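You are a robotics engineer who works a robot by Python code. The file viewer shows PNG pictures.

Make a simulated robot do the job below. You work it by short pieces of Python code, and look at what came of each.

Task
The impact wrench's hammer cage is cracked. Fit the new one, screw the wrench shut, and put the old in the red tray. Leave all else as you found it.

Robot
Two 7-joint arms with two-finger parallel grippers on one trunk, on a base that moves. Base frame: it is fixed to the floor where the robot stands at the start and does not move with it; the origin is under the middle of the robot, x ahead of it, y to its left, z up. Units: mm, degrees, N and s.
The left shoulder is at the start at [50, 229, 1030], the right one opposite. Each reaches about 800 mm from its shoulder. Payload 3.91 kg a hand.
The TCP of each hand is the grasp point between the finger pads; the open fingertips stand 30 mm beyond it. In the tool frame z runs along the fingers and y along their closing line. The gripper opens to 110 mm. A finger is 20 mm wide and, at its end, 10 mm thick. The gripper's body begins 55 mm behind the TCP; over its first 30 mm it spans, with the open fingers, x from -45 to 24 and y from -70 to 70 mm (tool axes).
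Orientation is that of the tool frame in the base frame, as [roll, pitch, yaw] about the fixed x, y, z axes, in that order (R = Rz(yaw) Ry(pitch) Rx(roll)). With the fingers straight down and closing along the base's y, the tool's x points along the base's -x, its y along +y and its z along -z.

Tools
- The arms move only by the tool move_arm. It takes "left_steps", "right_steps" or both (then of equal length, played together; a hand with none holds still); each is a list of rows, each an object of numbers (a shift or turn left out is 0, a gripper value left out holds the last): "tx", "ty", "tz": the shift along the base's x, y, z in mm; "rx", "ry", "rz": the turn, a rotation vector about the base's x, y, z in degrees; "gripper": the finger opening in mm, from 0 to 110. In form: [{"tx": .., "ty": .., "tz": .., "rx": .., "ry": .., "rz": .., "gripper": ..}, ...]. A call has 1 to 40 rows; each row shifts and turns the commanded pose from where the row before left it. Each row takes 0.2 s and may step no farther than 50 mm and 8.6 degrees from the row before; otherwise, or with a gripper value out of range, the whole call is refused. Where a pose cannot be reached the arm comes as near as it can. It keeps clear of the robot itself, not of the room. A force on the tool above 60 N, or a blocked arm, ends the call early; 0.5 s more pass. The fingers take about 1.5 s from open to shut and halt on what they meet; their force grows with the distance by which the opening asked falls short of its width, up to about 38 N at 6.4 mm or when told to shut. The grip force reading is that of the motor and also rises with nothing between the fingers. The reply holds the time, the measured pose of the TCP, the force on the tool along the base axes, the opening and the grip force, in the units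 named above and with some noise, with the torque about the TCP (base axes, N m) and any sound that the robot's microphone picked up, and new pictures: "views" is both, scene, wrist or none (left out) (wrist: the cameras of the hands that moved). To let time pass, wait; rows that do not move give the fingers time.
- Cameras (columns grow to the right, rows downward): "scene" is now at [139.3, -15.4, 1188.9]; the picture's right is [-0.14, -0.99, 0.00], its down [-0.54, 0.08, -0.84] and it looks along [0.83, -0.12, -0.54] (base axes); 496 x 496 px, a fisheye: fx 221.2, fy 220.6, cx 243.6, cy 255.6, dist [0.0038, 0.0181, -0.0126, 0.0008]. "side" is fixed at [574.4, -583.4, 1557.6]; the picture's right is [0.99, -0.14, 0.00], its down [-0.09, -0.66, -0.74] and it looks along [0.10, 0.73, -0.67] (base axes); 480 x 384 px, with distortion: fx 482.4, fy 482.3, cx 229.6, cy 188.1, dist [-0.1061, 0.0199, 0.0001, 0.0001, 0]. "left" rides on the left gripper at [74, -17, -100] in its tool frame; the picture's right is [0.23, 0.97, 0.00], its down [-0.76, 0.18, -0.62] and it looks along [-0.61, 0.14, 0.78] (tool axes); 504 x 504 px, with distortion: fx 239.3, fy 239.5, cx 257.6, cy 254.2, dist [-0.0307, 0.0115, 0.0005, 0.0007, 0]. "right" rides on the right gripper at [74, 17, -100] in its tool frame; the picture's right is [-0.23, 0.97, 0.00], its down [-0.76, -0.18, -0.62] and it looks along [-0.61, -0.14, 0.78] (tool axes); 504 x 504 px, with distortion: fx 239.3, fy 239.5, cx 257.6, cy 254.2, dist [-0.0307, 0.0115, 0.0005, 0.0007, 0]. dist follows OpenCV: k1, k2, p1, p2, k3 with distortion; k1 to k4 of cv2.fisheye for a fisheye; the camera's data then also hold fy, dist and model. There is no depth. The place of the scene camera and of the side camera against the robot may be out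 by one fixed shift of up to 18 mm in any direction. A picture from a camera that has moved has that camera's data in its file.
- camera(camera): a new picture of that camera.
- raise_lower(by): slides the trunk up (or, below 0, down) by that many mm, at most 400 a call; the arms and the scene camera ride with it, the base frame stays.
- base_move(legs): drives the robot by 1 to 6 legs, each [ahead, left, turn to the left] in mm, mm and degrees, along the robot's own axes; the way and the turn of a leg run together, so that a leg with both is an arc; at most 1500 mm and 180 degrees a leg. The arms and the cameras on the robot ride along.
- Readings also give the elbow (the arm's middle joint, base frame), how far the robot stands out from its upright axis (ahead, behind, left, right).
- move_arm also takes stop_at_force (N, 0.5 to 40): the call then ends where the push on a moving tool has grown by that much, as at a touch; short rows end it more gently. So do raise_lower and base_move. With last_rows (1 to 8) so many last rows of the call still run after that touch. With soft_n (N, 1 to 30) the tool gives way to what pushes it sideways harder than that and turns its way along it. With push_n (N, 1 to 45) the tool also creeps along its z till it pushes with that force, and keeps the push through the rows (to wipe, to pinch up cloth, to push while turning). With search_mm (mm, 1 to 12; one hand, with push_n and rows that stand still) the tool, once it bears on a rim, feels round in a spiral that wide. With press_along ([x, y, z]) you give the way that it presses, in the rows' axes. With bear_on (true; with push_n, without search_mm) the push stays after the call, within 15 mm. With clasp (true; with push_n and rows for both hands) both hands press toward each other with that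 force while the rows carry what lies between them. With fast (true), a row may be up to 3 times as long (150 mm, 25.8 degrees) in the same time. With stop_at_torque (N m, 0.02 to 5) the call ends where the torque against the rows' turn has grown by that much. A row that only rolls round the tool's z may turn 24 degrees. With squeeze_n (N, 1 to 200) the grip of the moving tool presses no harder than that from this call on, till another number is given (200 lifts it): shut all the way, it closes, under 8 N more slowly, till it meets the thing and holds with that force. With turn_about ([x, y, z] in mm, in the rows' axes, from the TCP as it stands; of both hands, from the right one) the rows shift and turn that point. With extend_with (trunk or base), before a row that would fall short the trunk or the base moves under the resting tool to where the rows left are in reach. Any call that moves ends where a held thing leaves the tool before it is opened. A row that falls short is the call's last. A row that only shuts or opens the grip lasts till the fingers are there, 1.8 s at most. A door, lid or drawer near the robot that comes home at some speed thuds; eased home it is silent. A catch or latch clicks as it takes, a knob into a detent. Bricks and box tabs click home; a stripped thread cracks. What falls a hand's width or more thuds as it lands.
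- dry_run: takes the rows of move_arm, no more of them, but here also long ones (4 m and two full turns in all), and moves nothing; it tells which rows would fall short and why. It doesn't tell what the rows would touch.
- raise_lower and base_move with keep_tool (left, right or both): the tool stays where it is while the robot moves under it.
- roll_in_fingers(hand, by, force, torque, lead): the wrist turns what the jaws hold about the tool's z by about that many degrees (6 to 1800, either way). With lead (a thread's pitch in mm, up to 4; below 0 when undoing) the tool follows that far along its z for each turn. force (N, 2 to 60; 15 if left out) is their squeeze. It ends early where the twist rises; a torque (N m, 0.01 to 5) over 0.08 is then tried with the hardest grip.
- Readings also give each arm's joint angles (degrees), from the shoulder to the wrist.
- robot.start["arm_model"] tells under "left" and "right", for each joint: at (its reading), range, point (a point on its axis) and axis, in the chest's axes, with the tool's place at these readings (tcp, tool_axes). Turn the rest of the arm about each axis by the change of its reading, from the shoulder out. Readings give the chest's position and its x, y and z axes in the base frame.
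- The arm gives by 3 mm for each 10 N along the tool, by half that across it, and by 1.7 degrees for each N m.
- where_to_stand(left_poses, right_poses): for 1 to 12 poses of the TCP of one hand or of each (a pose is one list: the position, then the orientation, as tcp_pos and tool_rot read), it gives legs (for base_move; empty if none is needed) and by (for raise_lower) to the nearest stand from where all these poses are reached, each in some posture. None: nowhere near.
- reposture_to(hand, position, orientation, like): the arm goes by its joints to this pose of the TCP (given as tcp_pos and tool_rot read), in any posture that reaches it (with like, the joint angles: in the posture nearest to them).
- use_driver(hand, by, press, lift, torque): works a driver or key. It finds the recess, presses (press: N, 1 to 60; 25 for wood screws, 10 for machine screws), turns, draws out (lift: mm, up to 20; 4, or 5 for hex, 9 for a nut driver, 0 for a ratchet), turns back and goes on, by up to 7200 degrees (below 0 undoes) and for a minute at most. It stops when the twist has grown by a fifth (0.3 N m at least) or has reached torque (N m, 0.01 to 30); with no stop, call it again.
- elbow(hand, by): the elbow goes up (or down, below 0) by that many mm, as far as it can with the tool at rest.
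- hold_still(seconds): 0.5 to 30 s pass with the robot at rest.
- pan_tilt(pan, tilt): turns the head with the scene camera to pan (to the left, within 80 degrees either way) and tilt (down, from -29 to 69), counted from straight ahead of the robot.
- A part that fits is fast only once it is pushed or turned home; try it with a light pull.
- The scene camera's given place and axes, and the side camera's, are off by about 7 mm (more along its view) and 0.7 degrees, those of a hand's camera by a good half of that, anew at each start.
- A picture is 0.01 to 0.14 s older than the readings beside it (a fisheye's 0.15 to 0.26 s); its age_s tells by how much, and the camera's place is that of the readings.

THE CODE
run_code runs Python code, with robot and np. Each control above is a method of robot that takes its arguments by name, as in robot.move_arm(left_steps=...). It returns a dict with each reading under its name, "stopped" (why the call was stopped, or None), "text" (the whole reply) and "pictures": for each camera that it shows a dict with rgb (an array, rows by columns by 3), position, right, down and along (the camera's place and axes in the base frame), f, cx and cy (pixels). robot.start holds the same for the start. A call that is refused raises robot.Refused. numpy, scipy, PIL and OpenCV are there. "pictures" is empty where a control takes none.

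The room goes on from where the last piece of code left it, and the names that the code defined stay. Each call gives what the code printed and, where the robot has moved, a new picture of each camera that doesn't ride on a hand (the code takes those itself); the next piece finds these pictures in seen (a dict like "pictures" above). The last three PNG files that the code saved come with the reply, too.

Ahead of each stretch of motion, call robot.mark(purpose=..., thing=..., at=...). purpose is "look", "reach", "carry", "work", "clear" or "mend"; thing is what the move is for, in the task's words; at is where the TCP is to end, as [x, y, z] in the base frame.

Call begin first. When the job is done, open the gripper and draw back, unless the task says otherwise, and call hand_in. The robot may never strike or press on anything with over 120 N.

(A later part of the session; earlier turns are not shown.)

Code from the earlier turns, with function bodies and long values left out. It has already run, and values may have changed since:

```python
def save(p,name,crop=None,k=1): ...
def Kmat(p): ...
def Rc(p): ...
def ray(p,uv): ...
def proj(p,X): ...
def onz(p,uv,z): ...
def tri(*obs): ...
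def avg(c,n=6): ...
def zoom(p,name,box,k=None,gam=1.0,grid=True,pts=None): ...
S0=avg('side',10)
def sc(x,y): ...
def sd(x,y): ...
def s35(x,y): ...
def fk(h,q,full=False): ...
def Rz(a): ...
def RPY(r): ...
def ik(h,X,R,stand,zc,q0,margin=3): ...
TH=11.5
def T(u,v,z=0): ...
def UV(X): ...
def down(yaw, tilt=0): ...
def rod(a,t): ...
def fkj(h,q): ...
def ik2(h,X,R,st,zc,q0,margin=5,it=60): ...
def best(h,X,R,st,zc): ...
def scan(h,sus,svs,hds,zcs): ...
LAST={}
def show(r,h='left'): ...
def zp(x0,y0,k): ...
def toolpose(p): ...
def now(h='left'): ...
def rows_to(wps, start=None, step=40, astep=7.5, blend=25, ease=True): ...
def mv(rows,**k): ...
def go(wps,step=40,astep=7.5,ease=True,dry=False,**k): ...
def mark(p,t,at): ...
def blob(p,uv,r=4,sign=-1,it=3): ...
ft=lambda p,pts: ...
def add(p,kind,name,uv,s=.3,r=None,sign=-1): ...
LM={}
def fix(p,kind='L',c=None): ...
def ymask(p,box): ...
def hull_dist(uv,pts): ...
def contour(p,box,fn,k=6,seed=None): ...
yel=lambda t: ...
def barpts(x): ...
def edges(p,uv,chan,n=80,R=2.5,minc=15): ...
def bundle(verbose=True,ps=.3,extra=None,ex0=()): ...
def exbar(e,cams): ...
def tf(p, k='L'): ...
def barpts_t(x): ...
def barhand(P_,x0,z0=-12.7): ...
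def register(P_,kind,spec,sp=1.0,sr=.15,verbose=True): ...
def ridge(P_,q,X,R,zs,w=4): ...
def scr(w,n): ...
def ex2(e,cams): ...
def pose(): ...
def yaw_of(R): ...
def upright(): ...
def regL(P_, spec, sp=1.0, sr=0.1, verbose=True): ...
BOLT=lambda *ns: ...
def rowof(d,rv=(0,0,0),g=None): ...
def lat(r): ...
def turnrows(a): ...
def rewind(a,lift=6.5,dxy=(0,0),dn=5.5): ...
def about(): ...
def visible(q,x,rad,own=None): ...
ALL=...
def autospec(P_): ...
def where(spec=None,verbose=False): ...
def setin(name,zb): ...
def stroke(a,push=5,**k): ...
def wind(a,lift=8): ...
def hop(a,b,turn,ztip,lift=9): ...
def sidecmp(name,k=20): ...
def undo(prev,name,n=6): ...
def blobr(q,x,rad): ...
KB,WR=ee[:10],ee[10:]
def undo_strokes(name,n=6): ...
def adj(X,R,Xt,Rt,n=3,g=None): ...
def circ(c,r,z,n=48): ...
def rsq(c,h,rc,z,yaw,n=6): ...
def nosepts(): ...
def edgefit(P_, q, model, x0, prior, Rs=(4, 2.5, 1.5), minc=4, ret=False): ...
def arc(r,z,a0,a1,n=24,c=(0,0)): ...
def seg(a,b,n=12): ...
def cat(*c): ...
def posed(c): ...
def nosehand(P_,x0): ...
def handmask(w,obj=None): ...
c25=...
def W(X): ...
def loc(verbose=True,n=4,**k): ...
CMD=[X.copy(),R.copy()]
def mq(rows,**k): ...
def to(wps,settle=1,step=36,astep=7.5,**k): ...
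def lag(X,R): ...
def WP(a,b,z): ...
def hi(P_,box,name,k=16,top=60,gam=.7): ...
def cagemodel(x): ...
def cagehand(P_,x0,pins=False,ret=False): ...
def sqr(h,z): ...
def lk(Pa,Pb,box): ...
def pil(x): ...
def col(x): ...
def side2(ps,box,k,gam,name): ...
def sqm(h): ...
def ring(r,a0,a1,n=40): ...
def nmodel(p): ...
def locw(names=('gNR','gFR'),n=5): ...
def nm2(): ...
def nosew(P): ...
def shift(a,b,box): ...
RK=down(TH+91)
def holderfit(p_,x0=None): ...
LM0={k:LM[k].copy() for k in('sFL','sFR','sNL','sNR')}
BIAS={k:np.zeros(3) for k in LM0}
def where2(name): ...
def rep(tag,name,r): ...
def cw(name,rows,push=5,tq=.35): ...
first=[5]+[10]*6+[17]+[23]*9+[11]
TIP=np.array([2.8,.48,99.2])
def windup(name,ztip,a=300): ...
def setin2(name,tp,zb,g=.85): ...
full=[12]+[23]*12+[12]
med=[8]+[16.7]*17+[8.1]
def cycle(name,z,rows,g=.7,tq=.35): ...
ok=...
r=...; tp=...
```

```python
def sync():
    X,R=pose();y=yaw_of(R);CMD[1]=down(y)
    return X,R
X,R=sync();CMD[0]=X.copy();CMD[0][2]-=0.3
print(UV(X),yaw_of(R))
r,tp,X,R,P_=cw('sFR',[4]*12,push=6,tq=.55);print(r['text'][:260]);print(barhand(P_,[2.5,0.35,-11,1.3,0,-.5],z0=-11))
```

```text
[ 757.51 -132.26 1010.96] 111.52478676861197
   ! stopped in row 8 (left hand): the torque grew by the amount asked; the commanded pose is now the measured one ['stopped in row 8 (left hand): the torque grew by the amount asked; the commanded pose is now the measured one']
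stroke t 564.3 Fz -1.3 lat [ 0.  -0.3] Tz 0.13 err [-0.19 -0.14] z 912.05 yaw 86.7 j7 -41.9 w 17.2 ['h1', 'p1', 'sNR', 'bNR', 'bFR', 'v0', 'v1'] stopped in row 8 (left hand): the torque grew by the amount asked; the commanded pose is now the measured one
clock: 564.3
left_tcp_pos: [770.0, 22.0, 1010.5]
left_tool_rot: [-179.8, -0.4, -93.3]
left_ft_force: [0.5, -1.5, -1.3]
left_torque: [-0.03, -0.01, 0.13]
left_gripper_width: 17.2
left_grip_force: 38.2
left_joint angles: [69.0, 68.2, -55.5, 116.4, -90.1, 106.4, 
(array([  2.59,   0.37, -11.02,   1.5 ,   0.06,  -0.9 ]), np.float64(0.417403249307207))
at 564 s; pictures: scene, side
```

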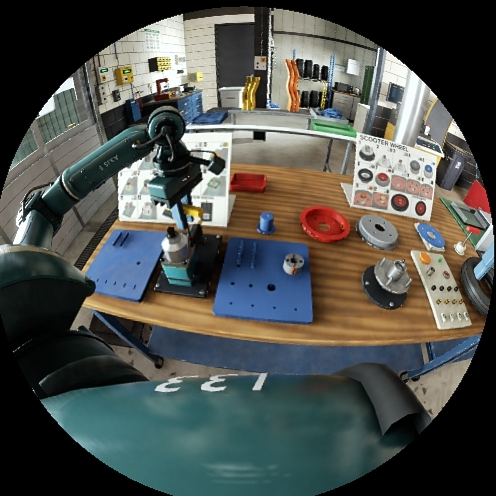

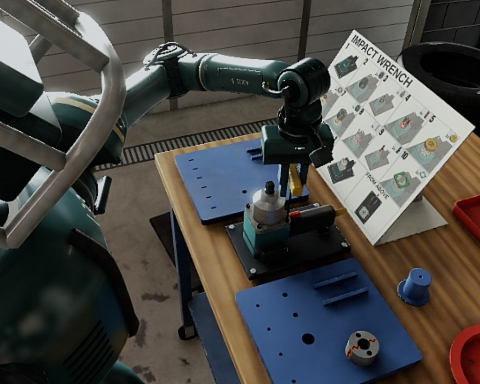

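```python
LM['sFR']=LM0['sFR'].copy()
def hop2(a,b,da,yaw,ztip=922.5,n=14):
    X,R=sync();CMD[0]=X.copy();c=WR[:2];y0=yaw_of(R)
    j7=LAST['left_joint angles'][6];y0=y0+360*round((j7+128-y0)/360);turn=yaw-y0
    tp=X+CMD[1]@TIP
    a0=np.arctan2(*(LM[a][:2]-c)[::-1]);da=np.radians(da)
    rows=[dict(tz=2,rz=1.5),dict(tz=5),dict(tz=4)];turn-=1.5;pp=tp+[0,0,11];z0=pp[2]
    w=np.r_[.5,np.ones(n-2),.5];w=w/w.sum()
    end=np.r_[(LM[b]+BIAS[b])[:2],ztip];e=end[:2]-(c+39.53*np.array([np.cos(a0+da),np.sin(a0+da)]))
    for i in range(n):
        s=(i+1)/n;s=s*s*(3-2*s);rad=39.53+4*np.sin(np.pi*s)
        p=np.r_[c+rad*np.array([np.cos(a0+da*s),np.sin(a0+da*s)])+e*s,z0+(ztip-z0)*s+3*np.sin(np.pi*s)];rows.append(rowof(p-pp,(0,0,turn*w[i])));pp=p
    print('turn',round(turn,1),'end mismatch',e.round(2))
    mark('carry','hex key',end-down(yaw)@TIP)
    r=mq(rows,turn_about=about(),fast=True);return (r,)+rep('hover',b,r)
r,tp,X,R,P_=hop2('sFR','sNL',-180,276);lag(X,R)
L72=avg('left',8)
q,X,R=regL(L72,[s for s in autospec(L72) if s[0]!='sNL'])
zoom(L72,'a.png',(0,0,504,330),k=2,gam=.7,pts=proj(q,np.array([LM[k] for k in ALL if k[0] in 'vrb'])))
```

```text
turn 187.8 end mismatch [ 0.01 -0.01]
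hover t 568.3 Fz 0.1 lat [-0.3 -0.1] Tz -0.01 err [0.69 0.35] z 922.33 yaw -84.4 j7 145.5 w 17.2 ['sFL', 'bNL', 'bFL', 'v0'] 
   true-cmd [ 0.86 -0.29 -0.19] [ 0.35  0.19 -0.37]
regL [0.4  0.69 0.3  0.01 0.01 0.02] {'sFL': [0.4, -0.0], 'bNL': [0.4, 1.0], 'bFL': [-0.6, 0.3], 'v0': [-0.1, -0.0]}
at 568 s; pictures: scene, side, a.png
```

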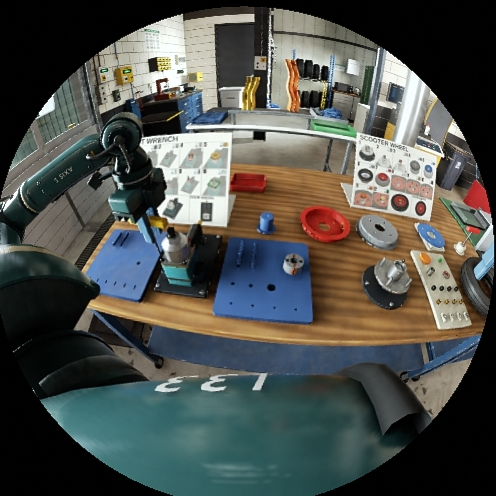

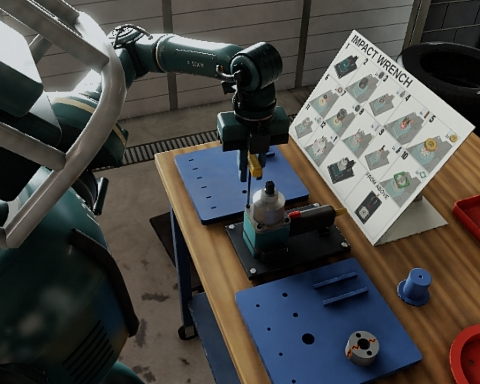

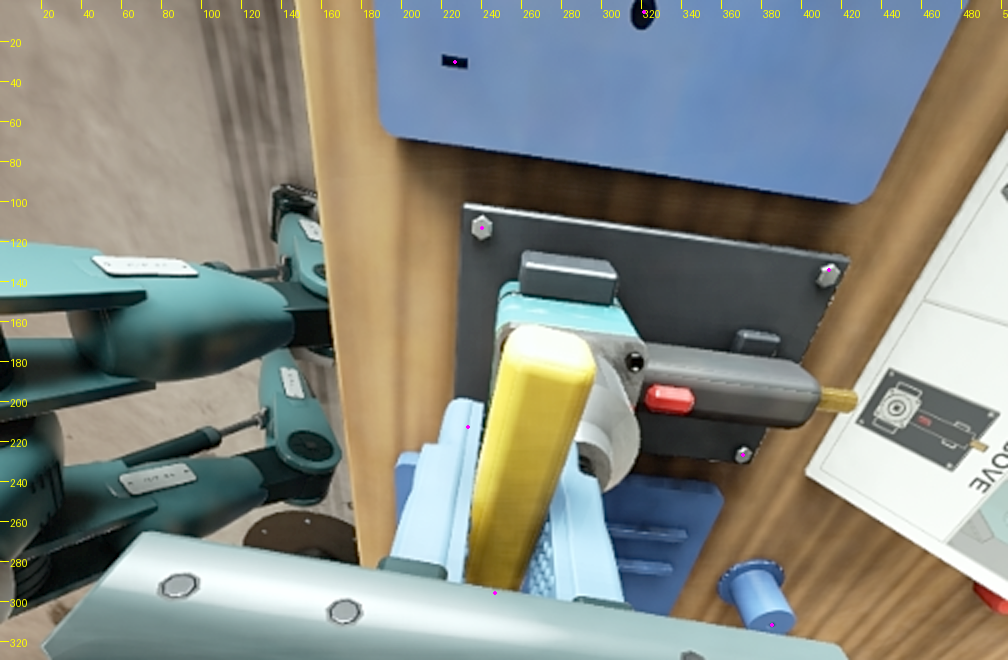

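```python
mark('work','screw',np.r_[LM['sNL'][:2],915.2]-down(276)@TIP)
r,tp,X,R,P_=setin2('sNL',tp,915.6,g=.6)
if np.abs(UV(tp-LM['sNL'])[:2]).max()<.9:
    r,tp,X,R,P_=cw('sNL',first)
sidecmp('sNL')
```

```text
in t 569.4 Fz 2.5 lat [0.3 0.9] Tz 0.01 err [0.19 0.7 ] z 917.37 yaw -84.4 j7 145.4 w 17.2 ['sFL', 'bNL', 'bFL', 'v0'] 
stroke t 573.7 Fz 5.7 lat [1.2 1.5] Tz 0.0 err [-0.21  0.83] z 916.55 yaw -23.9 j7 -154.8 w 17.2 ['h1', 'h2', 'h3', 'h4', 'p1', 'p2', 'sNR', 'bNL', 'bNR', 'bFL', 'rot', 'v0', 'v1', 'v2']
at 574 s; pictures: scene, side, cmp.png
```

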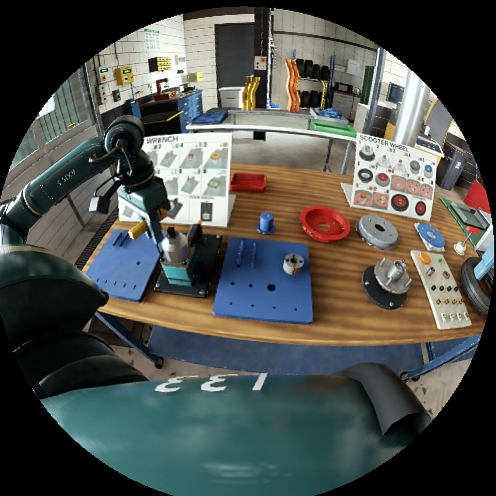

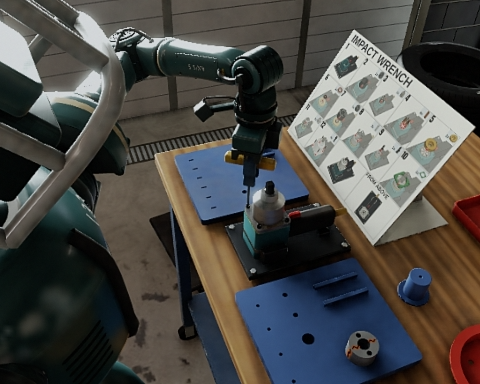

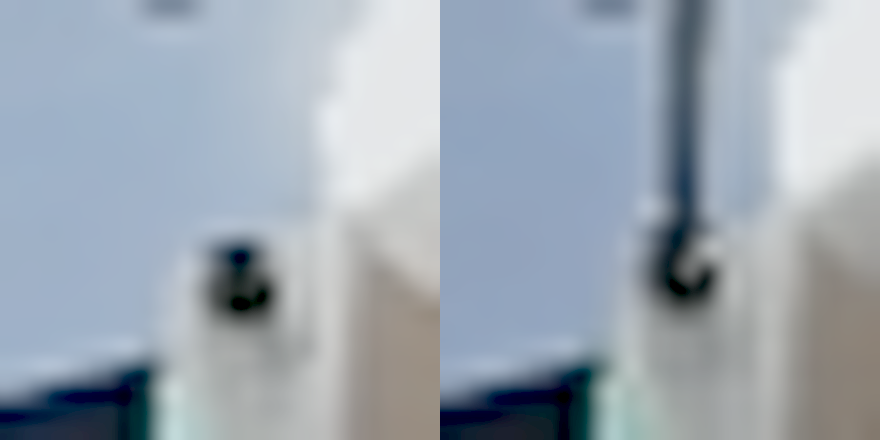

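```python
BIAS['sNL']=T(0,.75,0)
def cycle2(name,zb,rows,g=.7,tq=.35):
    # zb: socket bottom now; the key may stand in the mouth 2 mm higher
    r,tp,X,R,P_=windup(name,zb+6.6)
    r,tp,X,R,P_=setin2(name,tp,zb-.3,g=g)
    if np.abs(UV(tp-LM[name]-BIAS[name])[:2]).max()>.9 or tp[2]>zb+2.6: print('check');return r,tp,False
    r,tp,X,R,P_=cw(name,first if (tp[2]>zb+1.3 and rows is full) else rows,tq=tq)
    return r,tp,not r['stopped']
r,tp,ok=cycle2('sNL',914.6,full)
if ok: r,tp,ok=cycle2('sNL',914.05,full)
```

```text
hover t 577.2 Fz -0.7 lat [0.1 0.1] Tz 0.0 err [-1.23  0.2 ] z 921.31 yaw -84.1 j7 146.2 w 17.2 ['sFL', 'bNL', 'bFL', 'v0'] 
in t 578.2 Fz 3.4 lat [-1.1  0.3] Tz -0.02 err [0.3  0.83] z 916.43 yaw -84.4 j7 145.4 w 17.2 ['sFL', 'bNL', 'bFL', 'v0'] 
stroke t 582.6 Fz 4.6 lat [-1.8  0.8] Tz -0.01 err [-0.28  0.63] z 915.91 yaw -24.4 j7 -155.2 w 17.2 ['h1', 'h2', 'h3', 'h4', 'p1', 'p2', 'sNR', 'bNL', 'bNR', 'bFL', 'rot', 'v0', 'v1', 'v2'] 
hover t 586.1 Fz -0.5 lat [-0.1 -0.2] Tz 0.05 err [0.65 0.6 ] z 922.54 yaw -84.2 j7 146.0 w 17.2 ['sFL', 'bNL', 'bFL', 'v0'] 
in t 587.1 Fz 6.4 lat [0.  0.2] Tz 0.01 err [0.16 0.99] z 916.08 yaw -84.3 j7 145.5 w 17.2 ['sFL', 'bNL', 'bFL', 'v0'] 
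stroke t 591.4 Fz 5.8 lat [-0.   0.3] Tz 0.01 err [-0.41  0.66] z 913.5 yaw -24.1 j7 -154.8 w 17.2 ['h1', 'h2', 'h3', 'h4', 'p1', 'p2', 'sNR', 'bNL', 'bNR', 'bFL', 'rot', 'v0', 'v1', 'v2']
at 591 s; pictures: scene, side
```

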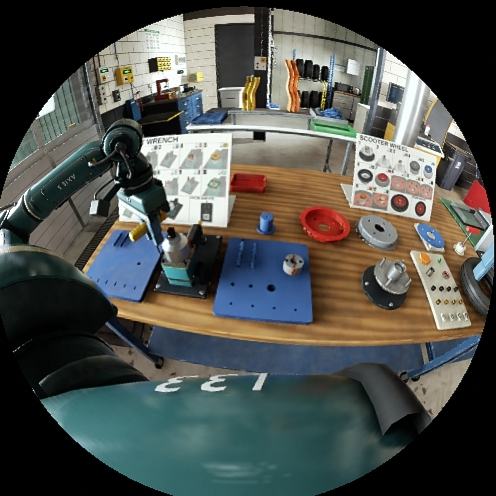

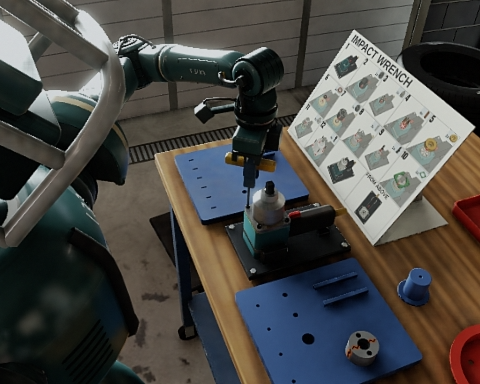

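```python
r,tp,ok=cycle2('sNL',913.3,full,tq=.45)
if ok: r,tp,ok=cycle2('sNL',912.7,full,tq=.45)
```

```text
hover t 595.0 Fz -1.0 lat [-0.  -0.1] Tz 0.01 err [-0.72  1.77] z 920.63 yaw -84.0 j7 145.9 w 17.2 ['sFL', 'bNL', 'bFL', 'v0'] 
in t 596.0 Fz 4.0 lat [-0.6  0.1] Tz 0.01 err [0.09 0.94] z 913.25 yaw -84.2 j7 145.6 w 17.2 ['sFL', 'bNL', 'bFL', 'v0'] 
stroke t 599.6 Fz 6.1 lat [-0.7  0.7] Tz -0.03 err [-0.24  0.8 ] z 912.62 yaw -24.1 j7 -154.9 w 17.2 ['h1', 'h2', 'h3', 'h4', 'p1', 'p2', 'sNR', 'bNL', 'bNR', 'bFL', 'rot', 'v0', 'v1', 'v2'] 
hover t 603.2 Fz -1.2 lat [0.  0.2] Tz 0.01 err [1.21 2.67] z 919.9 yaw -84.1 j7 145.3 w 17.2 ['sFL', 'bNL', 'bFL', 'v0'] 
in t 604.4 Fz 0.8 lat [1.8 1. ] Tz -0.02 err [0.09 0.89] z 912.83 yaw -84.2 j7 145.8 w 17.2 ['sFL', 'bNL', 'bFL', 'v0'] 
stroke t 608.1 Fz 4.1 lat [0.4 0.6] Tz 0.13 err [-0.41  0.81] z 912.07 yaw -24.1 j7 -154.6 w 17.2 ['h1', 'h2', 'h3', 'h4', 'p1', 'p2', 'sNR', 'bNL', 'bNR', 'bFL', 'rot', 'v0', 'v1', 'v2']
at 608 s; pictures: scene, side
```

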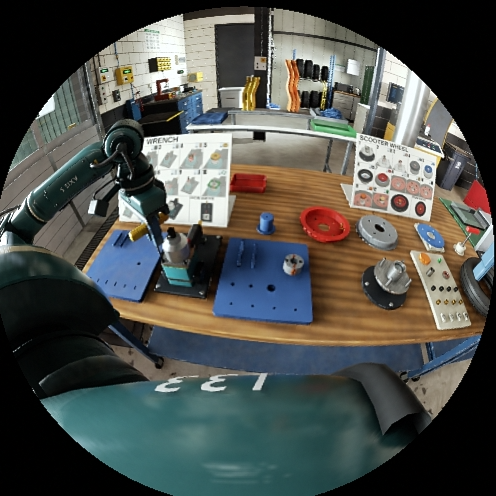

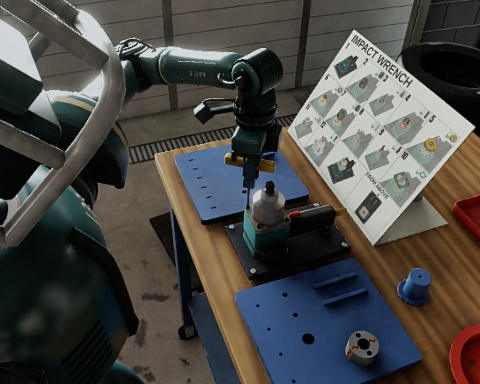

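```python
def finish(name,a=125):
    r,tp,X,R,P_=windup(name,918.3,a=a)
    r,tp,X,R,P_=setin2(name,tp,911.5,g=.7)
    if np.abs(UV(tp-LM[name]-BIAS[name])[:2]).max()<.9 and tp[2]<913.3:
        r,tp,X,R,P_=cw(name,[4]+[7]*17,push=6,tq=.58)
    else: print('check')
    return r,tp
r,tp=finish('sNL')
```

```text
hover t 610.2 Fz 0.0 lat [ 0.4 -0.2] Tz 0.02 err [-1.38 -1.59] z 917.86 yaw 101.0 j7 -30.5 w 17.2 ['sNR', 'sFR', 'bNR', 'bFL'] 
in t 611.3 Fz 0.6 lat [-1.5 -1.4] Tz -0.01 err [-0.04 -0.66] z 913.0 yaw 100.7 j7 -31.5 w 17.2 ['sNR', 'sFR', 'bNR', 'bFL'] 
check
at 611 s; pictures: scene, side
```

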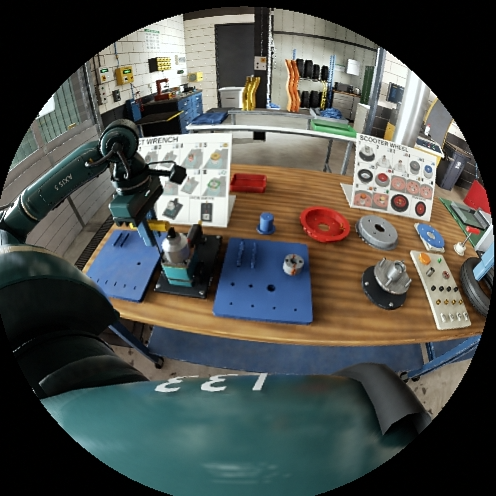

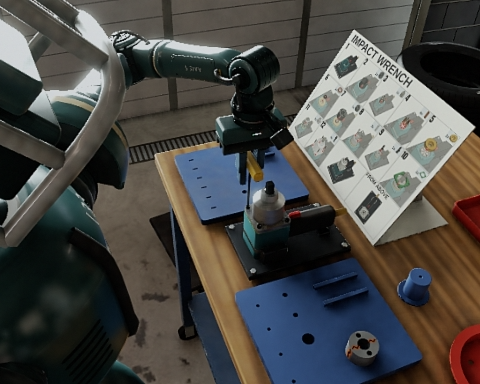

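```python
d=T(-.3,-.3,0)
r=mq([dict(tx=d[0],ty=d[1],tz=-.8),dict(rz=-4)]+[dict(rz=-7.)]*16,turn_about=about(),push_n=6,stop_at_torque=.58)
tp,X,R,P_=rep('tight','sNL',r);print(barhand(P_,[2.5,0.35,-11,1.3,0,-.5],z0=-11))
```

```text
! stopped in row 13 (left hand): the torque grew by the amount asked; the commanded pose is now the measured one ['stopped in row 13 (left hand): the torque grew by the amount asked; the commanded pose is now the measured one']
tight t 616.4 Fz -0.6 lat [-0.1  0. ] Tz 0.09 err [-0.26  0.05] z 912.24 yaw 29.2 j7 -102.5 w 17.2 ['p1', 'p2', 'bore', 'sNR', 'bNL', 'bNR', 'bFR', 'rot', 'v0', 'v1', 'v2', 'v3'] stopped in row 13 (left hand): the torque grew by the amount asked; the commanded pose is now the measured one
(array([  2.67,   0.24, -11.05,   3.4 ,   0.04,  -0.53]), np.float64(0.5230550935603737))
at 616 s; pictures: scene, side
```

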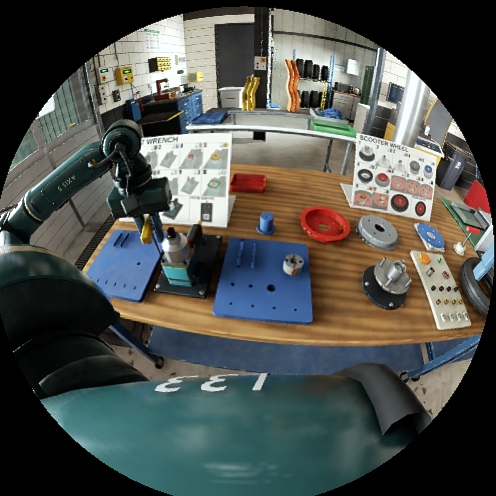

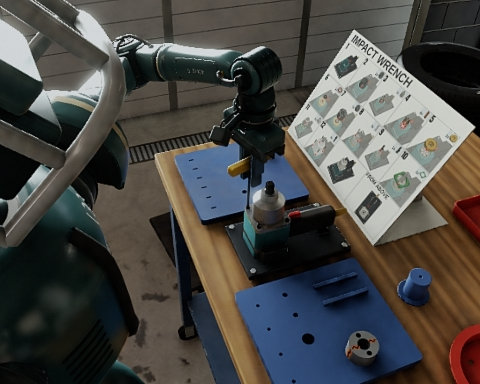

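```python
LM['sNL']=LM0['sNL'].copy()
BIAS['sFL']=T(0,.4,0)
r,tp,X,R,P_=hop2('sNL','sFL',-90,276,n=12)
mark('work','screw',np.r_[LM['sFL'][:2],915.2]-down(276)@TIP)
r,tp,X,R,P_=setin2('sFL',tp,915.6,g=.65)
if np.abs(UV(tp-LM['sFL']-BIAS['sFL'])[:2]).max()<.9 and tp[2]<917.8:
    r,tp,X,R,P_=cw('sFL',first)
```

```text
turn 245.2 end mismatch [-0.09  0.38]
hover t 619.8 Fz 0.6 lat [0.3 0. ] Tz 0.01 err [0.04 1.6 ] z 921.58 yaw -84.3 j7 139.3 w 17.2 ['h1', 'sNL', 'bNL', 'bFL', 'v0'] 
in t 621.0 Fz 0.5 lat [ 0.1 -1.5] Tz -0.01 err [0.38 0.71] z 916.31 yaw -84.1 j7 139.3 w 17.2 ['h1', 'sNL', 'bNL', 'bFL', 'v0'] 
stroke t 625.3 Fz 4.6 lat [-0.5 -0.6] Tz -0.01 err [0.03 0.07] z 914.81 yaw -24.3 j7 -161.9 w 17.2 ['h1', 'h2', 'h3', 'p1', 'p2', 'sNL', 'bNL', 'bNR', 'bFL', 'rot']
at 625 s; pictures: scene, side
```

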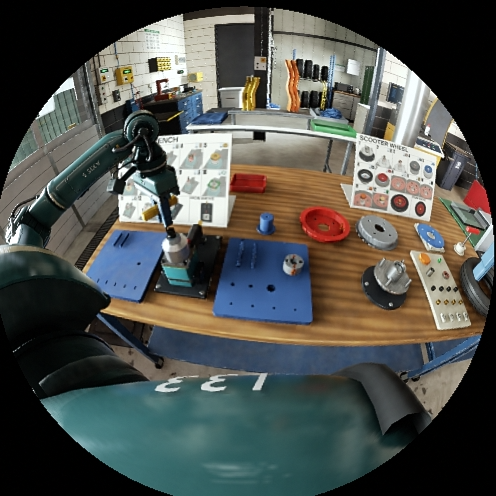

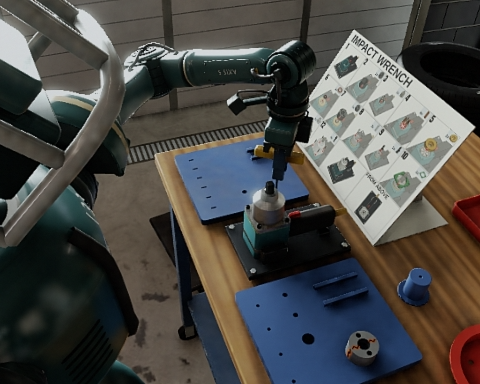

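```python
ok=True
for zb in(914.6,914.0,913.35,912.75):
    if ok: r,tp,ok=cycle2('sFL',zb,full,tq=.45)
```

```text
hover t 629.0 Fz 0.0 lat [ 0.1 -0.3] Tz -0.01 err [0.5  1.44] z 920.9 yaw -84.2 j7 139.2 w 17.2 ['h1', 'sNL', 'bNL', 'bFL', 'v0'] 
in t 630.1 Fz 1.3 lat [0.4 1. ] Tz -0.03 err [0.15 0.34] z 914.81 yaw -84.2 j7 139.4 w 17.2 ['h1', 'sNL', 'bNL', 'bFL', 'v0'] 
stroke t 633.7 Fz 4.3 lat [-0.8  0.9] Tz 0.03 err [0.01 0.07] z 914.1 yaw -24.5 j7 -161.5 w 17.2 ['h1', 'h2', 'h3', 'p1', 'p2', 'sNL', 'bNL', 'bNR', 'bFL', 'rot'] 
hover t 637.3 Fz -0.4 lat [0.1 0.2] Tz 0.03 err [-0.59  0.3 ] z 919.8 yaw -84.0 j7 139.7 w 17.2 ['h1', 'sNL', 'bNL', 'bFL', 'v0'] 
in t 638.7 Fz 0.4 lat [-0.6 -0.1] Tz 0.04 err [0.02 0.26] z 914.64 yaw -84.3 j7 139.3 w 17.2 ['h1', 'sNL', 'bNL', 'bFL', 'v0'] 
stroke t 642.3 Fz 4.1 lat [-1.8  0.5] Tz -0.01 err [-0.27  0.05] z 913.34 yaw -23.9 j7 -161.1 w 17.2 ['h1', 'h2', 'h3', 'p1', 'p2', 'sNL', 'bNL', 'bNR', 'bFL', 'rot'] 
hover t 646.0 Fz -0.2 lat [0.2 0.5] Tz -0.03 err [-0.61  0.09] z 919.35 yaw -84.1 j7 139.6 w 17.2 ['h1', 'sNL', 'bNL', 'bFL', 'v0'] 
in t 647.1 Fz 3.1 lat [0.  0.1] Tz -0.01 err [0.07 0.52] z 913.88 yaw -84.3 j7 139.2 w 17.2 ['h1', 'sNL', 'bNL', 'bFL', 'v0'] 
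stroke t 650.7 Fz 5.4 lat [-0.   0.4] Tz 0.0 err [-0.33  0.06] z 912.99 yaw -23.9 j7 -161.2 w 17.2 ['h1', 'h2', 'h3', 'p1', 'p2', 'sNL', 'bNL', 'bNR', 'bFL', 'rot'] 
hover t 654.3 Fz -1.4 lat [0.2 0.1] Tz -0.01 err [-0.39  0.41] z 919.8 yaw -84.0 j7 139.7 w 17.2 ['h1', 'sNL', 'bNL', 'bFL', 'v0'] 
in t 655.3 Fz 3.7 lat [-0.8  1.4] Tz 0.01 err [0.24 0.41] z 913.11 yaw -84.2 j7 139.3 w 17.2 ['h1', 'sNL', 'bNL', 'bFL', 'v0'] 
stroke t 658.9 Fz 4.5 lat [-1.5  1.5] Tz 0.29 err [-0.29  0.08] z 912.0 yaw -23.4 j7 -160.9 w 17.2 ['h1', 'h2', 'h3', 'p1', 'p2', 'sNL', 'bNL', 'bNR', 'bFL', 'rot']
at 659 s; pictures: scene, side
```

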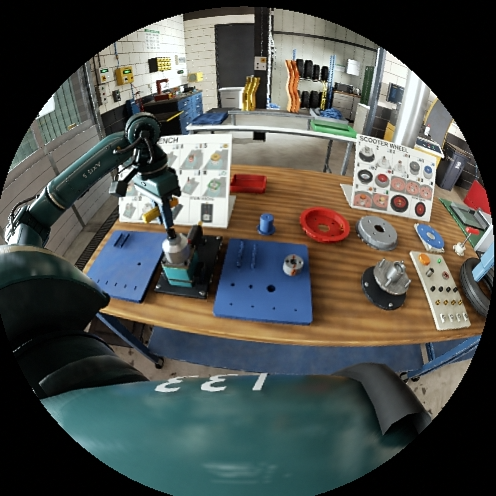

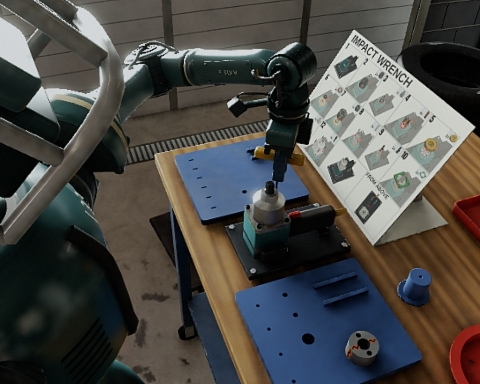

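```python
def finish2(name,a,bias):
    BIAS[name]=bias
    lift=918.3-(CMD[0][2]-TIP[2])
    r=mq([dict(rz=3,tz=lift*.15),dict(tz=lift*.45),dict(tz=lift*.4)]+turnrows(a+2.5),turn_about=about());tp,X,R,P_=rep('hover',name,r)
    r,tp,X,R,P_=setin2(name,tp,911.4,g=.7)
    if np.abs(UV(tp-LM[name]-BIAS[name])[:2]).max()<.9 and tp[2]<913.4:
        r,tp,X,R,P_=cw(name,[4]+[7]*int((a+1)/7),push=6,tq=.58)
    else: print('check')
    return r,tp
r,tp=finish2('sFL',60,T(-.2,0,0))
```

```text
hover t 660.7 Fz -0.5 lat [ 0.3 -0.2] Tz 0.02 err [ 0.81 -1.22] z 917.98 yaw 41.4 j7 -96.2 w 17.2 ['sNR', 'sNL', 'bNL', 'bFR', 'rot', 'v0', 'v1', 'v2', 'v3'] 
in t 661.9 Fz 2.3 lat [-0.1  0.7] Tz -0.04 err [ 0.01 -0.19] z 912.11 yaw 41.2 j7 -96.5 w 17.2 ['sNR', 'sNL', 'bNL', 'bFR', 'rot', 'v0', 'v1', 'v2', 'v3'] 
   ! stopped in row 7 (left hand): the torque grew by the amount asked; the commanded pose is now the measured one ['stopped in row 7 (left hand): the torque grew by the amount asked; the commanded pose is now the measured one']
stroke t 665.2 Fz 0.6 lat [-0.5 -0.2] Tz 0.04 err [0.05 0.1 ] z 912.0 yaw 2.5 j7 -135.0 w 17.2 ['h1', 'p1', 'p2', 'sNR', 'sNL', 'bNL', 'bNR', 'bFR', 'rot', 'v0', 'v1', 'v2', 'v3'] stopped in row 7 (left hand): the torque grew by the amount asked; the commanded pose is now the measured one
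at 665 s; pictures: scene, side
```

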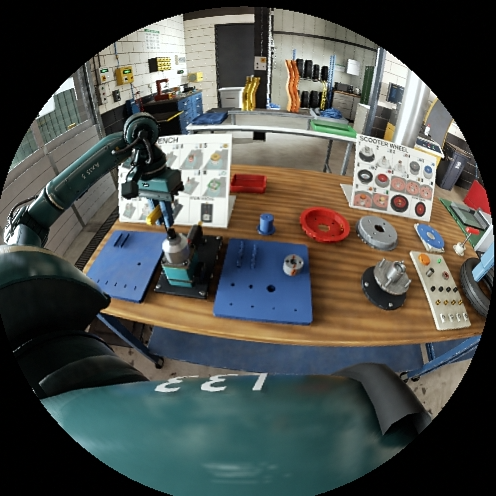

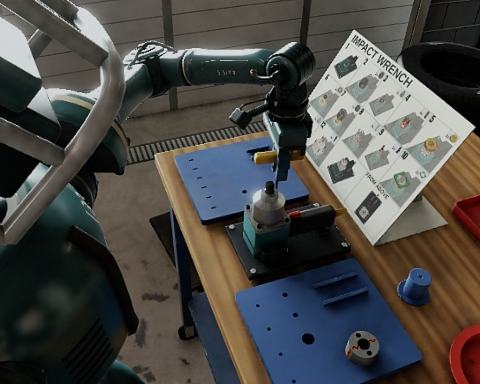

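```python
LM['sFL']=LM0['sFL'].copy()
r,tp,X,R,P_=hop2('sFL','sNR',180,272,n=16)
mark('work','screw',np.r_[LM['sNR'][:2],915.2]-down(272)@TIP)
r,tp,X,R,P_=setin2('sNR',tp,915.6,g=.65)
if np.abs(UV(tp-LM['sNR']-BIAS['sNR'])[:2]).max()<.9 and tp[2]<917.8:
    r,tp,X,R,P_=cw('sNR',first)
```

```text
turn 267.9 end mismatch [0.01 0.01]
hover t 669.5 Fz -0.9 lat [-0.2  0.2] Tz -0.01 err [-0.41  0.01] z 923.42 yaw -87.9 j7 153.2 w 17.2 ['bore', 'sFL', 'sNL', 'bNL', 'bNR', 'bFL', 'bFR'] 
in t 670.6 Fz -1.5 lat [0.2 0.9] Tz 0.04 err [-0.33  0.05] z 915.69 yaw -88.2 j7 152.8 w 17.2 ['bore', 'sFL', 'sNL', 'bNL', 'bNR', 'bFL', 'bFR'] 
stroke t 674.9 Fz 2.6 lat [1.2 1.8] Tz 0.03 err [-0.25 -0.17] z 914.41 yaw -28.4 j7 -148.0 w 17.2 ['h1', 'h2', 'h3', 'h4', 'p1', 'p2', 'sNL', 'bNL', 'bNR', 'bFL', 'rot', 'v0']
at 675 s; pictures: scene, side
```

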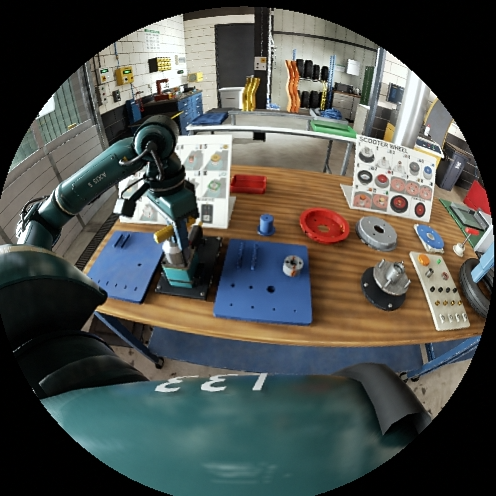

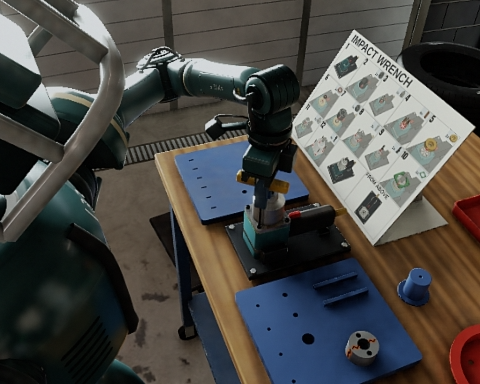

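```python
ok=True
for zb in(914.5,913.9,913.3,912.7):
    if ok: r,tp,ok=cycle2('sNR',zb,full,tq=.45)
```

```text
hover t 678.6 Fz -0.5 lat [0.2 0.3] Tz 0.02 err [-0.82 -0.2 ] z 920.08 yaw -88.3 j7 153.0 w 17.2 ['bore', 'sFL', 'sNL', 'bNL', 'bNR', 'bFL', 'bFR'] 
in t 679.8 Fz -0.7 lat [-0.2  0.5] Tz -0.02 err [-0.29  0.09] z 914.82 yaw -88.3 j7 152.7 w 17.2 ['bore', 'sFL', 'sNL', 'bNL', 'bNR', 'bFL', 'bFR'] 
stroke t 683.4 Fz 2.0 lat [0.8 0.9] Tz -0.01 err [-0.18 -0.05] z 913.7 yaw -28.1 j7 -148.0 w 17.2 ['h1', 'h2', 'h3', 'h4', 'p1', 'p2', 'sNL', 'bNL', 'bNR', 'bFL', 'rot', 'v0'] 
hover t 687.1 Fz 0.1 lat [-0.1  0.2] Tz -0.01 err [0.44 0.82] z 919.23 yaw -87.9 j7 152.6 w 17.2 ['bore', 'sFL', 'sNL', 'bNL', 'bNR', 'bFL', 'bFR'] 
in t 688.1 Fz 0.8 lat [-0.1 -0.1] Tz -0.04 err [-0.27  0.11] z 913.6 yaw -88.2 j7 152.4 w 17.2 ['bore', 'sFL', 'sNL', 'bNL', 'bNR', 'bFL', 'bFR'] 
stroke t 691.9 Fz 2.8 lat [1.2 2.4] Tz 0.02 err [-0.2   0.02] z 913.05 yaw -28.0 j7 -147.6 w 17.2 ['h1', 'h2', 'h3', 'h4', 'p1', 'p2', 'sNL', 'bNL', 'bNR', 'bFL', 'rot', 'v0'] 
hover t 695.6 Fz -0.4 lat [-0.   0.3] Tz 0.0 err [-0.16 -1.41] z 919.25 yaw -88.1 j7 153.1 w 17.2 ['bore', 'sFL', 'sNL', 'bNL', 'bNR', 'bFL', 'bFR'] 
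in t 696.7 Fz 0.7 lat [-0.1  0.5] Tz 0.01 err [-0.19  0.23] z 913.27 yaw -88.0 j7 152.7 w 17.2 ['bore', 'sFL', 'sNL', 'bNL', 'bNR', 'bFL', 'bFR'] 
stroke t 700.3 Fz 3.5 lat [-0.3  0.1] Tz -0.01 err [-0.13  0.03] z 912.41 yaw -28.1 j7 -148.1 w 17.2 ['h1', 'h2', 'h3', 'h4', 'p1', 'p2', 'sNL', 'bNL', 'bNR', 'bFL', 'rot', 'v0'] 
hover t 704.0 Fz -0.8 lat [ 0.  -0.3] Tz 0.05 err [-0.01  0.13] z 917.66 yaw -88.0 j7 152.7 w 17.2 ['bore', 'sFL', 'sNL', 'bNL', 'bNR', 'bFL', 'bFR'] 
in t 705.3 Fz 0.5 lat [-0.9 -1. ] Tz 0.04 err [-0.14  0.22] z 912.83 yaw -88.2 j7 152.2 w 17.2 ['bore', 'sFL', 'sNL', 'bNL', 'bNR', 'bFL', 'bFR'] 
stroke t 708.9 Fz 5.0 lat [-2.   0.9] Tz 0.26 err [-0.06  0.1 ] z 911.94 yaw -27.4 j7 -147.7 w 17.2 ['h1', 'h2', 'h3', 'h4', 'p1', 'p2', 'sNL', 'bNL', 'bNR', 'bFL', 'rot', 'v0']
at 709 s; pictures: scene, side
```

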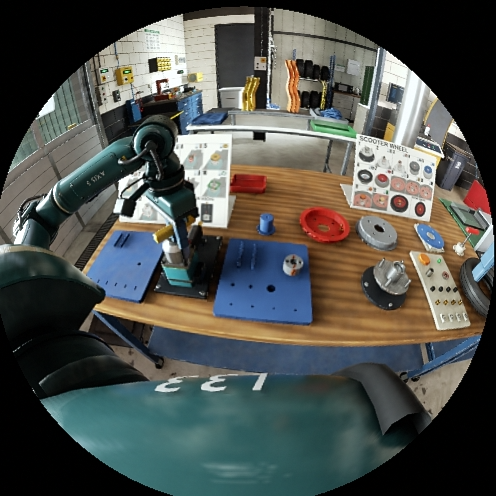

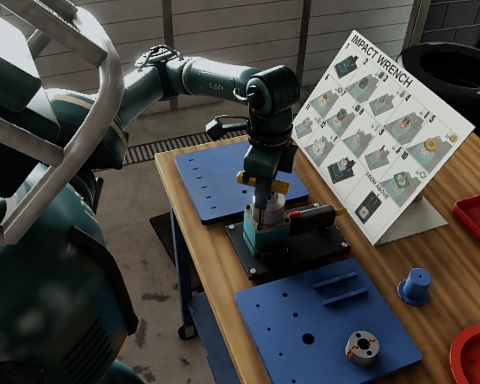

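```python
r,tp=finish2('sNR',60,T(-.15,0,0))
S=avg('side',16);u,v=proj(fix(S,'S'),WP(0,0,925)).round().astype(int)
side2([S0,S],(u-32,v-36,u+32,v+36),11,.55,'b.png')
```

```text
hover t 710.8 Fz -0.7 lat [0.1 0.4] Tz -0.03 err [ 0.98 -0.61] z 917.1 yaw 37.4 j7 -83.2 w 17.2 ['h1', 'p1', 'p2', 'bore', 'sNL', 'bNL', 'bNR', 'bFR', 'rot', 'v0', 'v1', 'v2', 'v3'] 
in t 711.8 Fz 7.0 lat [-0.6 -1.1] Tz 0.01 err [ 0.97 -0.72] z 914.97 yaw 37.5 j7 -83.5 w 17.2 ['h1', 'p1', 'p2', 'bore', 'sNL', 'bNL', 'bNR', 'bFR', 'rot', 'v0', 'v1', 'v2', 'v3'] 
check
at 712 s; pictures: scene, side, b.png
```

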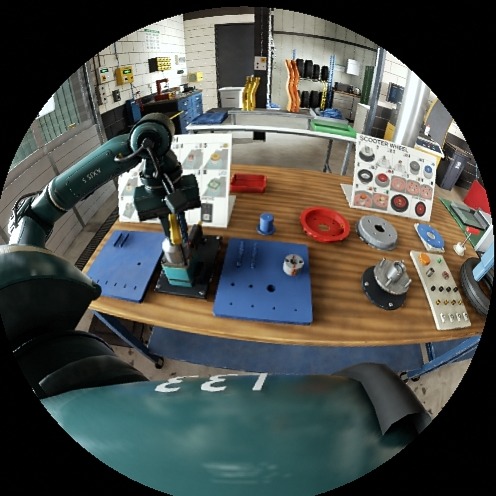

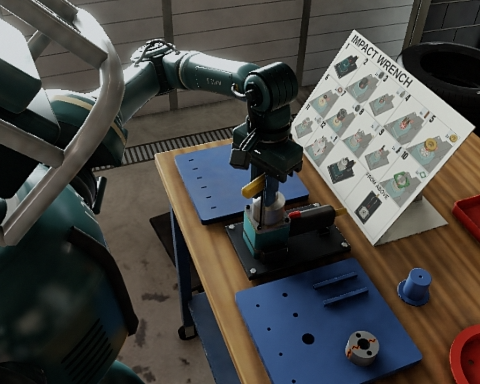

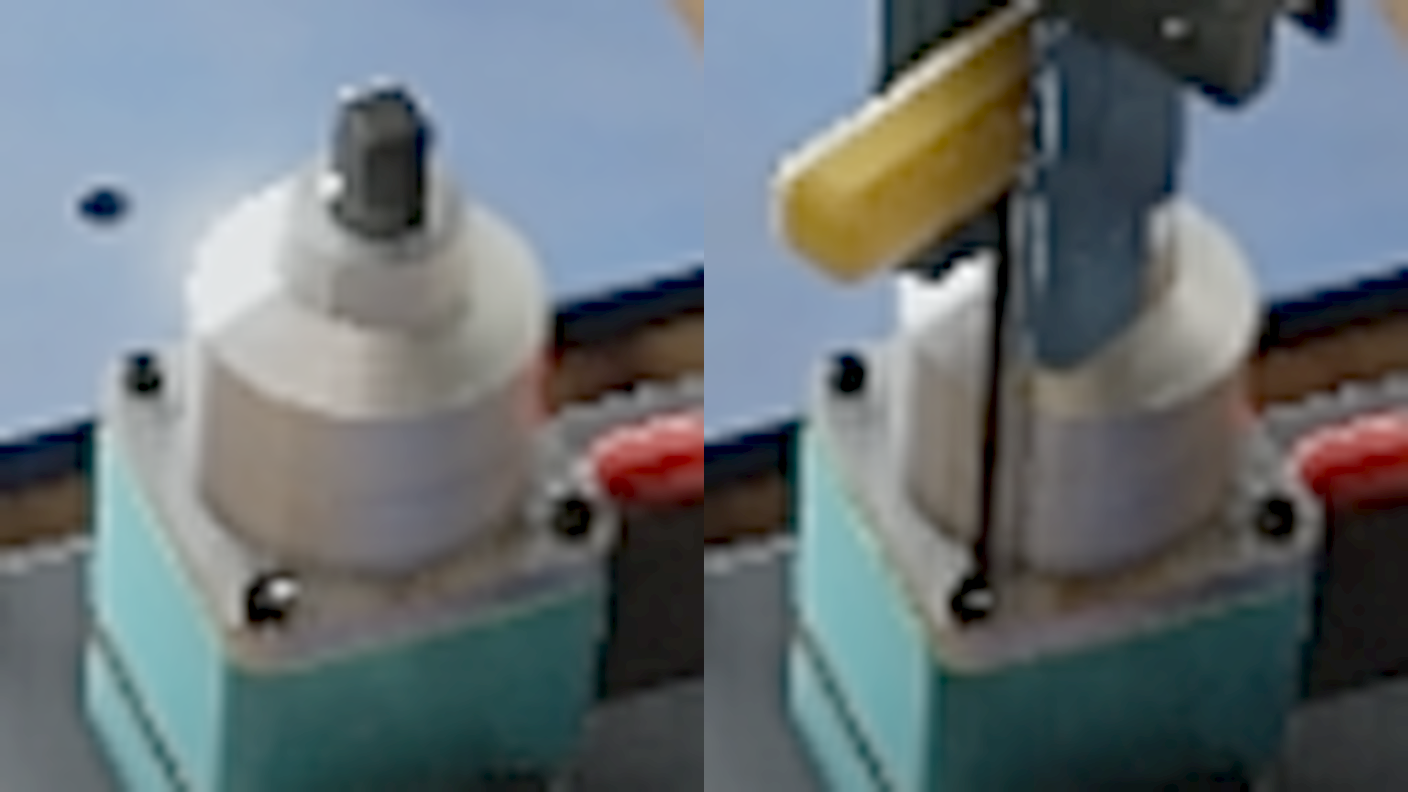

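```python
mark('mend','screw',np.r_[LM['sNR'][:2],912]-down(37.5)@TIP)
d=(LM['sNR']+BIAS['sNR']-tp)*.6
r=mq([dict(tz=2.2,tx=d[0]*.5,ty=d[1]*.5),dict(tz=.8,tx=d[0]*.5,ty=d[1]*.5),dict(tz=-1.6),dict(tz=-1.4)]);tp,X,R,P_=rep('in','sNR',r);lag(X,R)
if tp[2]<913.4:
    mark('work','screw',np.r_[LM['sNR'][:2],912]-down(0)@TIP)
    r,tp,X,R,P_=cw('sNR',[4]+[7]*9,push=6,tq=.58)
```

```text
in t 712.8 Fz 3.1 lat [ 1.2 -0.2] Tz 0.03 err [-0.25  0.25] z 913.83 yaw 37.5 j7 -83.3 w 17.2 ['h1', 'p1', 'p2', 'bore', 'sNL', 'bNL', 'bNR', 'bFR', 'rot', 'v0', 'v1', 'v2', 'v3'] 
   true-cmd [ 0.38 -0.4   1.23] [-0.35 -0.2  -0.03]
at 713 s; pictures: scene, side
```

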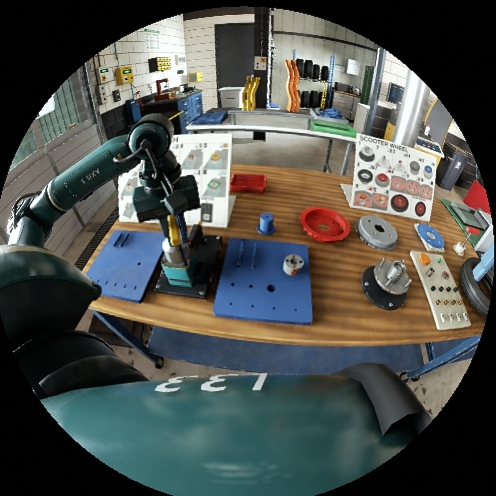

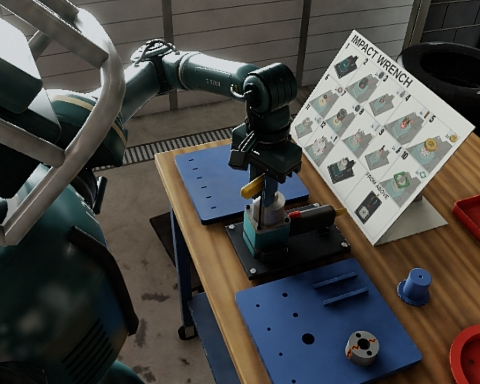

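```python
mark('work','screw',np.r_[LM['sNR'][:2],912]-down(0)@TIP)
d=T(.25,-.15,0)
r=mq([dict(tx=d[0],ty=d[1],rz=-1),dict(rz=-1),dict()],turn_about=about(),push_n=6);tp,X,R,P_=rep('in','sNR',r)
if tp[2]<913.2:
    r,tp,X,R,P_=cw('sNR',[4]+[7]*9,push=6,tq=.58)
```

```text
in t 713.6 Fz 5.0 lat [0.3 0.1] Tz 0.01 err [-0.17  0.21] z 911.93 yaw 35.7 j7 -85.2 w 17.2 ['h1', 'p1', 'p2', 'bore', 'sNL', 'bNL', 'bNR', 'bFR', 'rot', 'v0', 'v1', 'v2', 'v3'] 
   ! stopped in row 8 (left hand): the torque grew by the amount asked; the commanded pose is now the measured one ['stopped in row 8 (left hand): the torque grew by the amount asked; the commanded pose is now the measured one']
stroke t 717.4 Fz 0.8 lat [0.2 0.1] Tz 0.11 err [-0.    0.42] z 911.84 yaw -8.5 j7 -128.7 w 17.2 ['h1', 'h2', 'h3', 'h4', 'p1', 'p2', 'sNL', 'bNL', 'bNR', 'bFL', 'rot', 'v0', 'v1', 'v2'] stopped in row 8 (left hand): the torque grew by the amount asked; the commanded pose is now the measured one
at 717 s; pictures: scene, side
```

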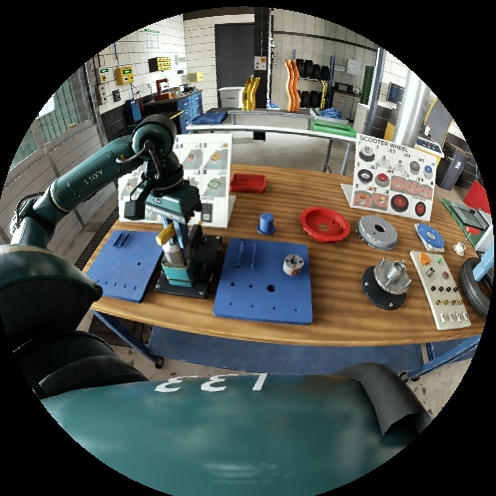

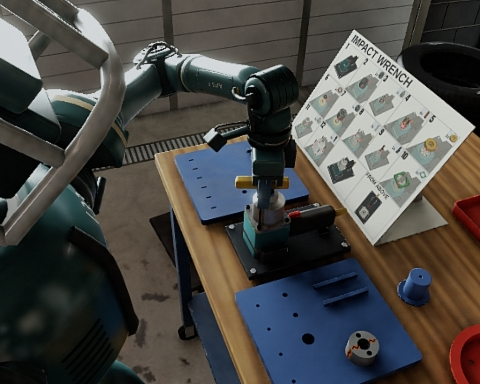

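```python
LM['sNR']=LM0['sNR'].copy()
X,R=sync();CMD[0]=X.copy()
B=LM['bore'];hov=np.r_[B[:2],B[2]+4.5]-RK@TIP
mark('carry','hex key',np.r_[hov[:2],920])
r=mq([dict(tz=2,rz=1.5),dict(tz=6)],turn_about=about())
p1=CMD[0]+[0,0,20]
r=to([(p1,None,None),(T(735,-180,1040),down(15),None),(T(850,-255,1030),down(70),None),(np.r_[hov[:2],1005],RK,None),(hov,RK,None)],settle=1,step=30,astep=8);show(r)
def holdloc(P):
    X_,R_=toolpose(P);q_=fix(P)
    m=cat(arc(30,826-869.5,-100-90+TH,10-90+TH+70,40),arc(20,0,-90-60+TH,-90+TH+130,40))
    # the holder's shift as seen = minus the hand's error
    HP=posed(m)
    x,info,E=edgefit(P,q_,HP,np.r_[B,0,0,0],[3,3,1,.01,.01,.01],Rs=(3,2,1.5),ret=True)
    return X_-(x[:3]-B),R_,info,E
P=avg('left',8);L73=P
q,X,R=regL(P,autospec(P));print('tip err',UV(X+R@TIP-B));lag(X,R)
X2,R2,info,E=holdloc(P);print('by holder',UV(X2+R2@TIP-B),info)
zoom(P,'a.png',(190,90,330,240),k=6,gam=.7,pts=E)
S=avg('side',12);u,v=proj(fix(S,'S'),B).round().astype(int);zoom(S,'b.png',(u-20,v-30,u+25,v+15),k=18,gam=.7)
C=avg('scene',12);u,v=proj(c25,B).round().astype(int);zoom(C,'c.png',(u-20,v-30,u+20,v+15),k=18,gam=.7)
```

```text
stop: None | t 723.4 | pos [994.8, -102.0, 972.7] uv [ 954.5 -298.3  972.7] rot [-180.0, -0.1, -78.0] F [-0.3, 0.2, -0.1] Tq [0.01, -0.02, 0.0] w 17.2 gf 37.8 q [86.0, 21.1, -77.7, 46.6, -100.2, 95.1, -47.8]
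  > left joints allow a turn about the tool's z of: [120.0, -220.0]
regL [-0.8  -0.02 -0.25  0.   -0.02 -0.  ] {'h1': [-0.1, -0.2], 'h2': [-0.4, -0.1], 'p1': [0.0, -0.1], 'p2': [0.8, 1.0], 'bNR': [2.1, -0.6]}
tip err [1.14 1.12 5.07]
   true-cmd [0.88 1.31 0.57] [-0.08 -0.18 -0.48]
by holder [1.57 0.79 6.06] (76, 0.3)
at 723 s; pictures: scene, side, a.png, b.png, c.png
```

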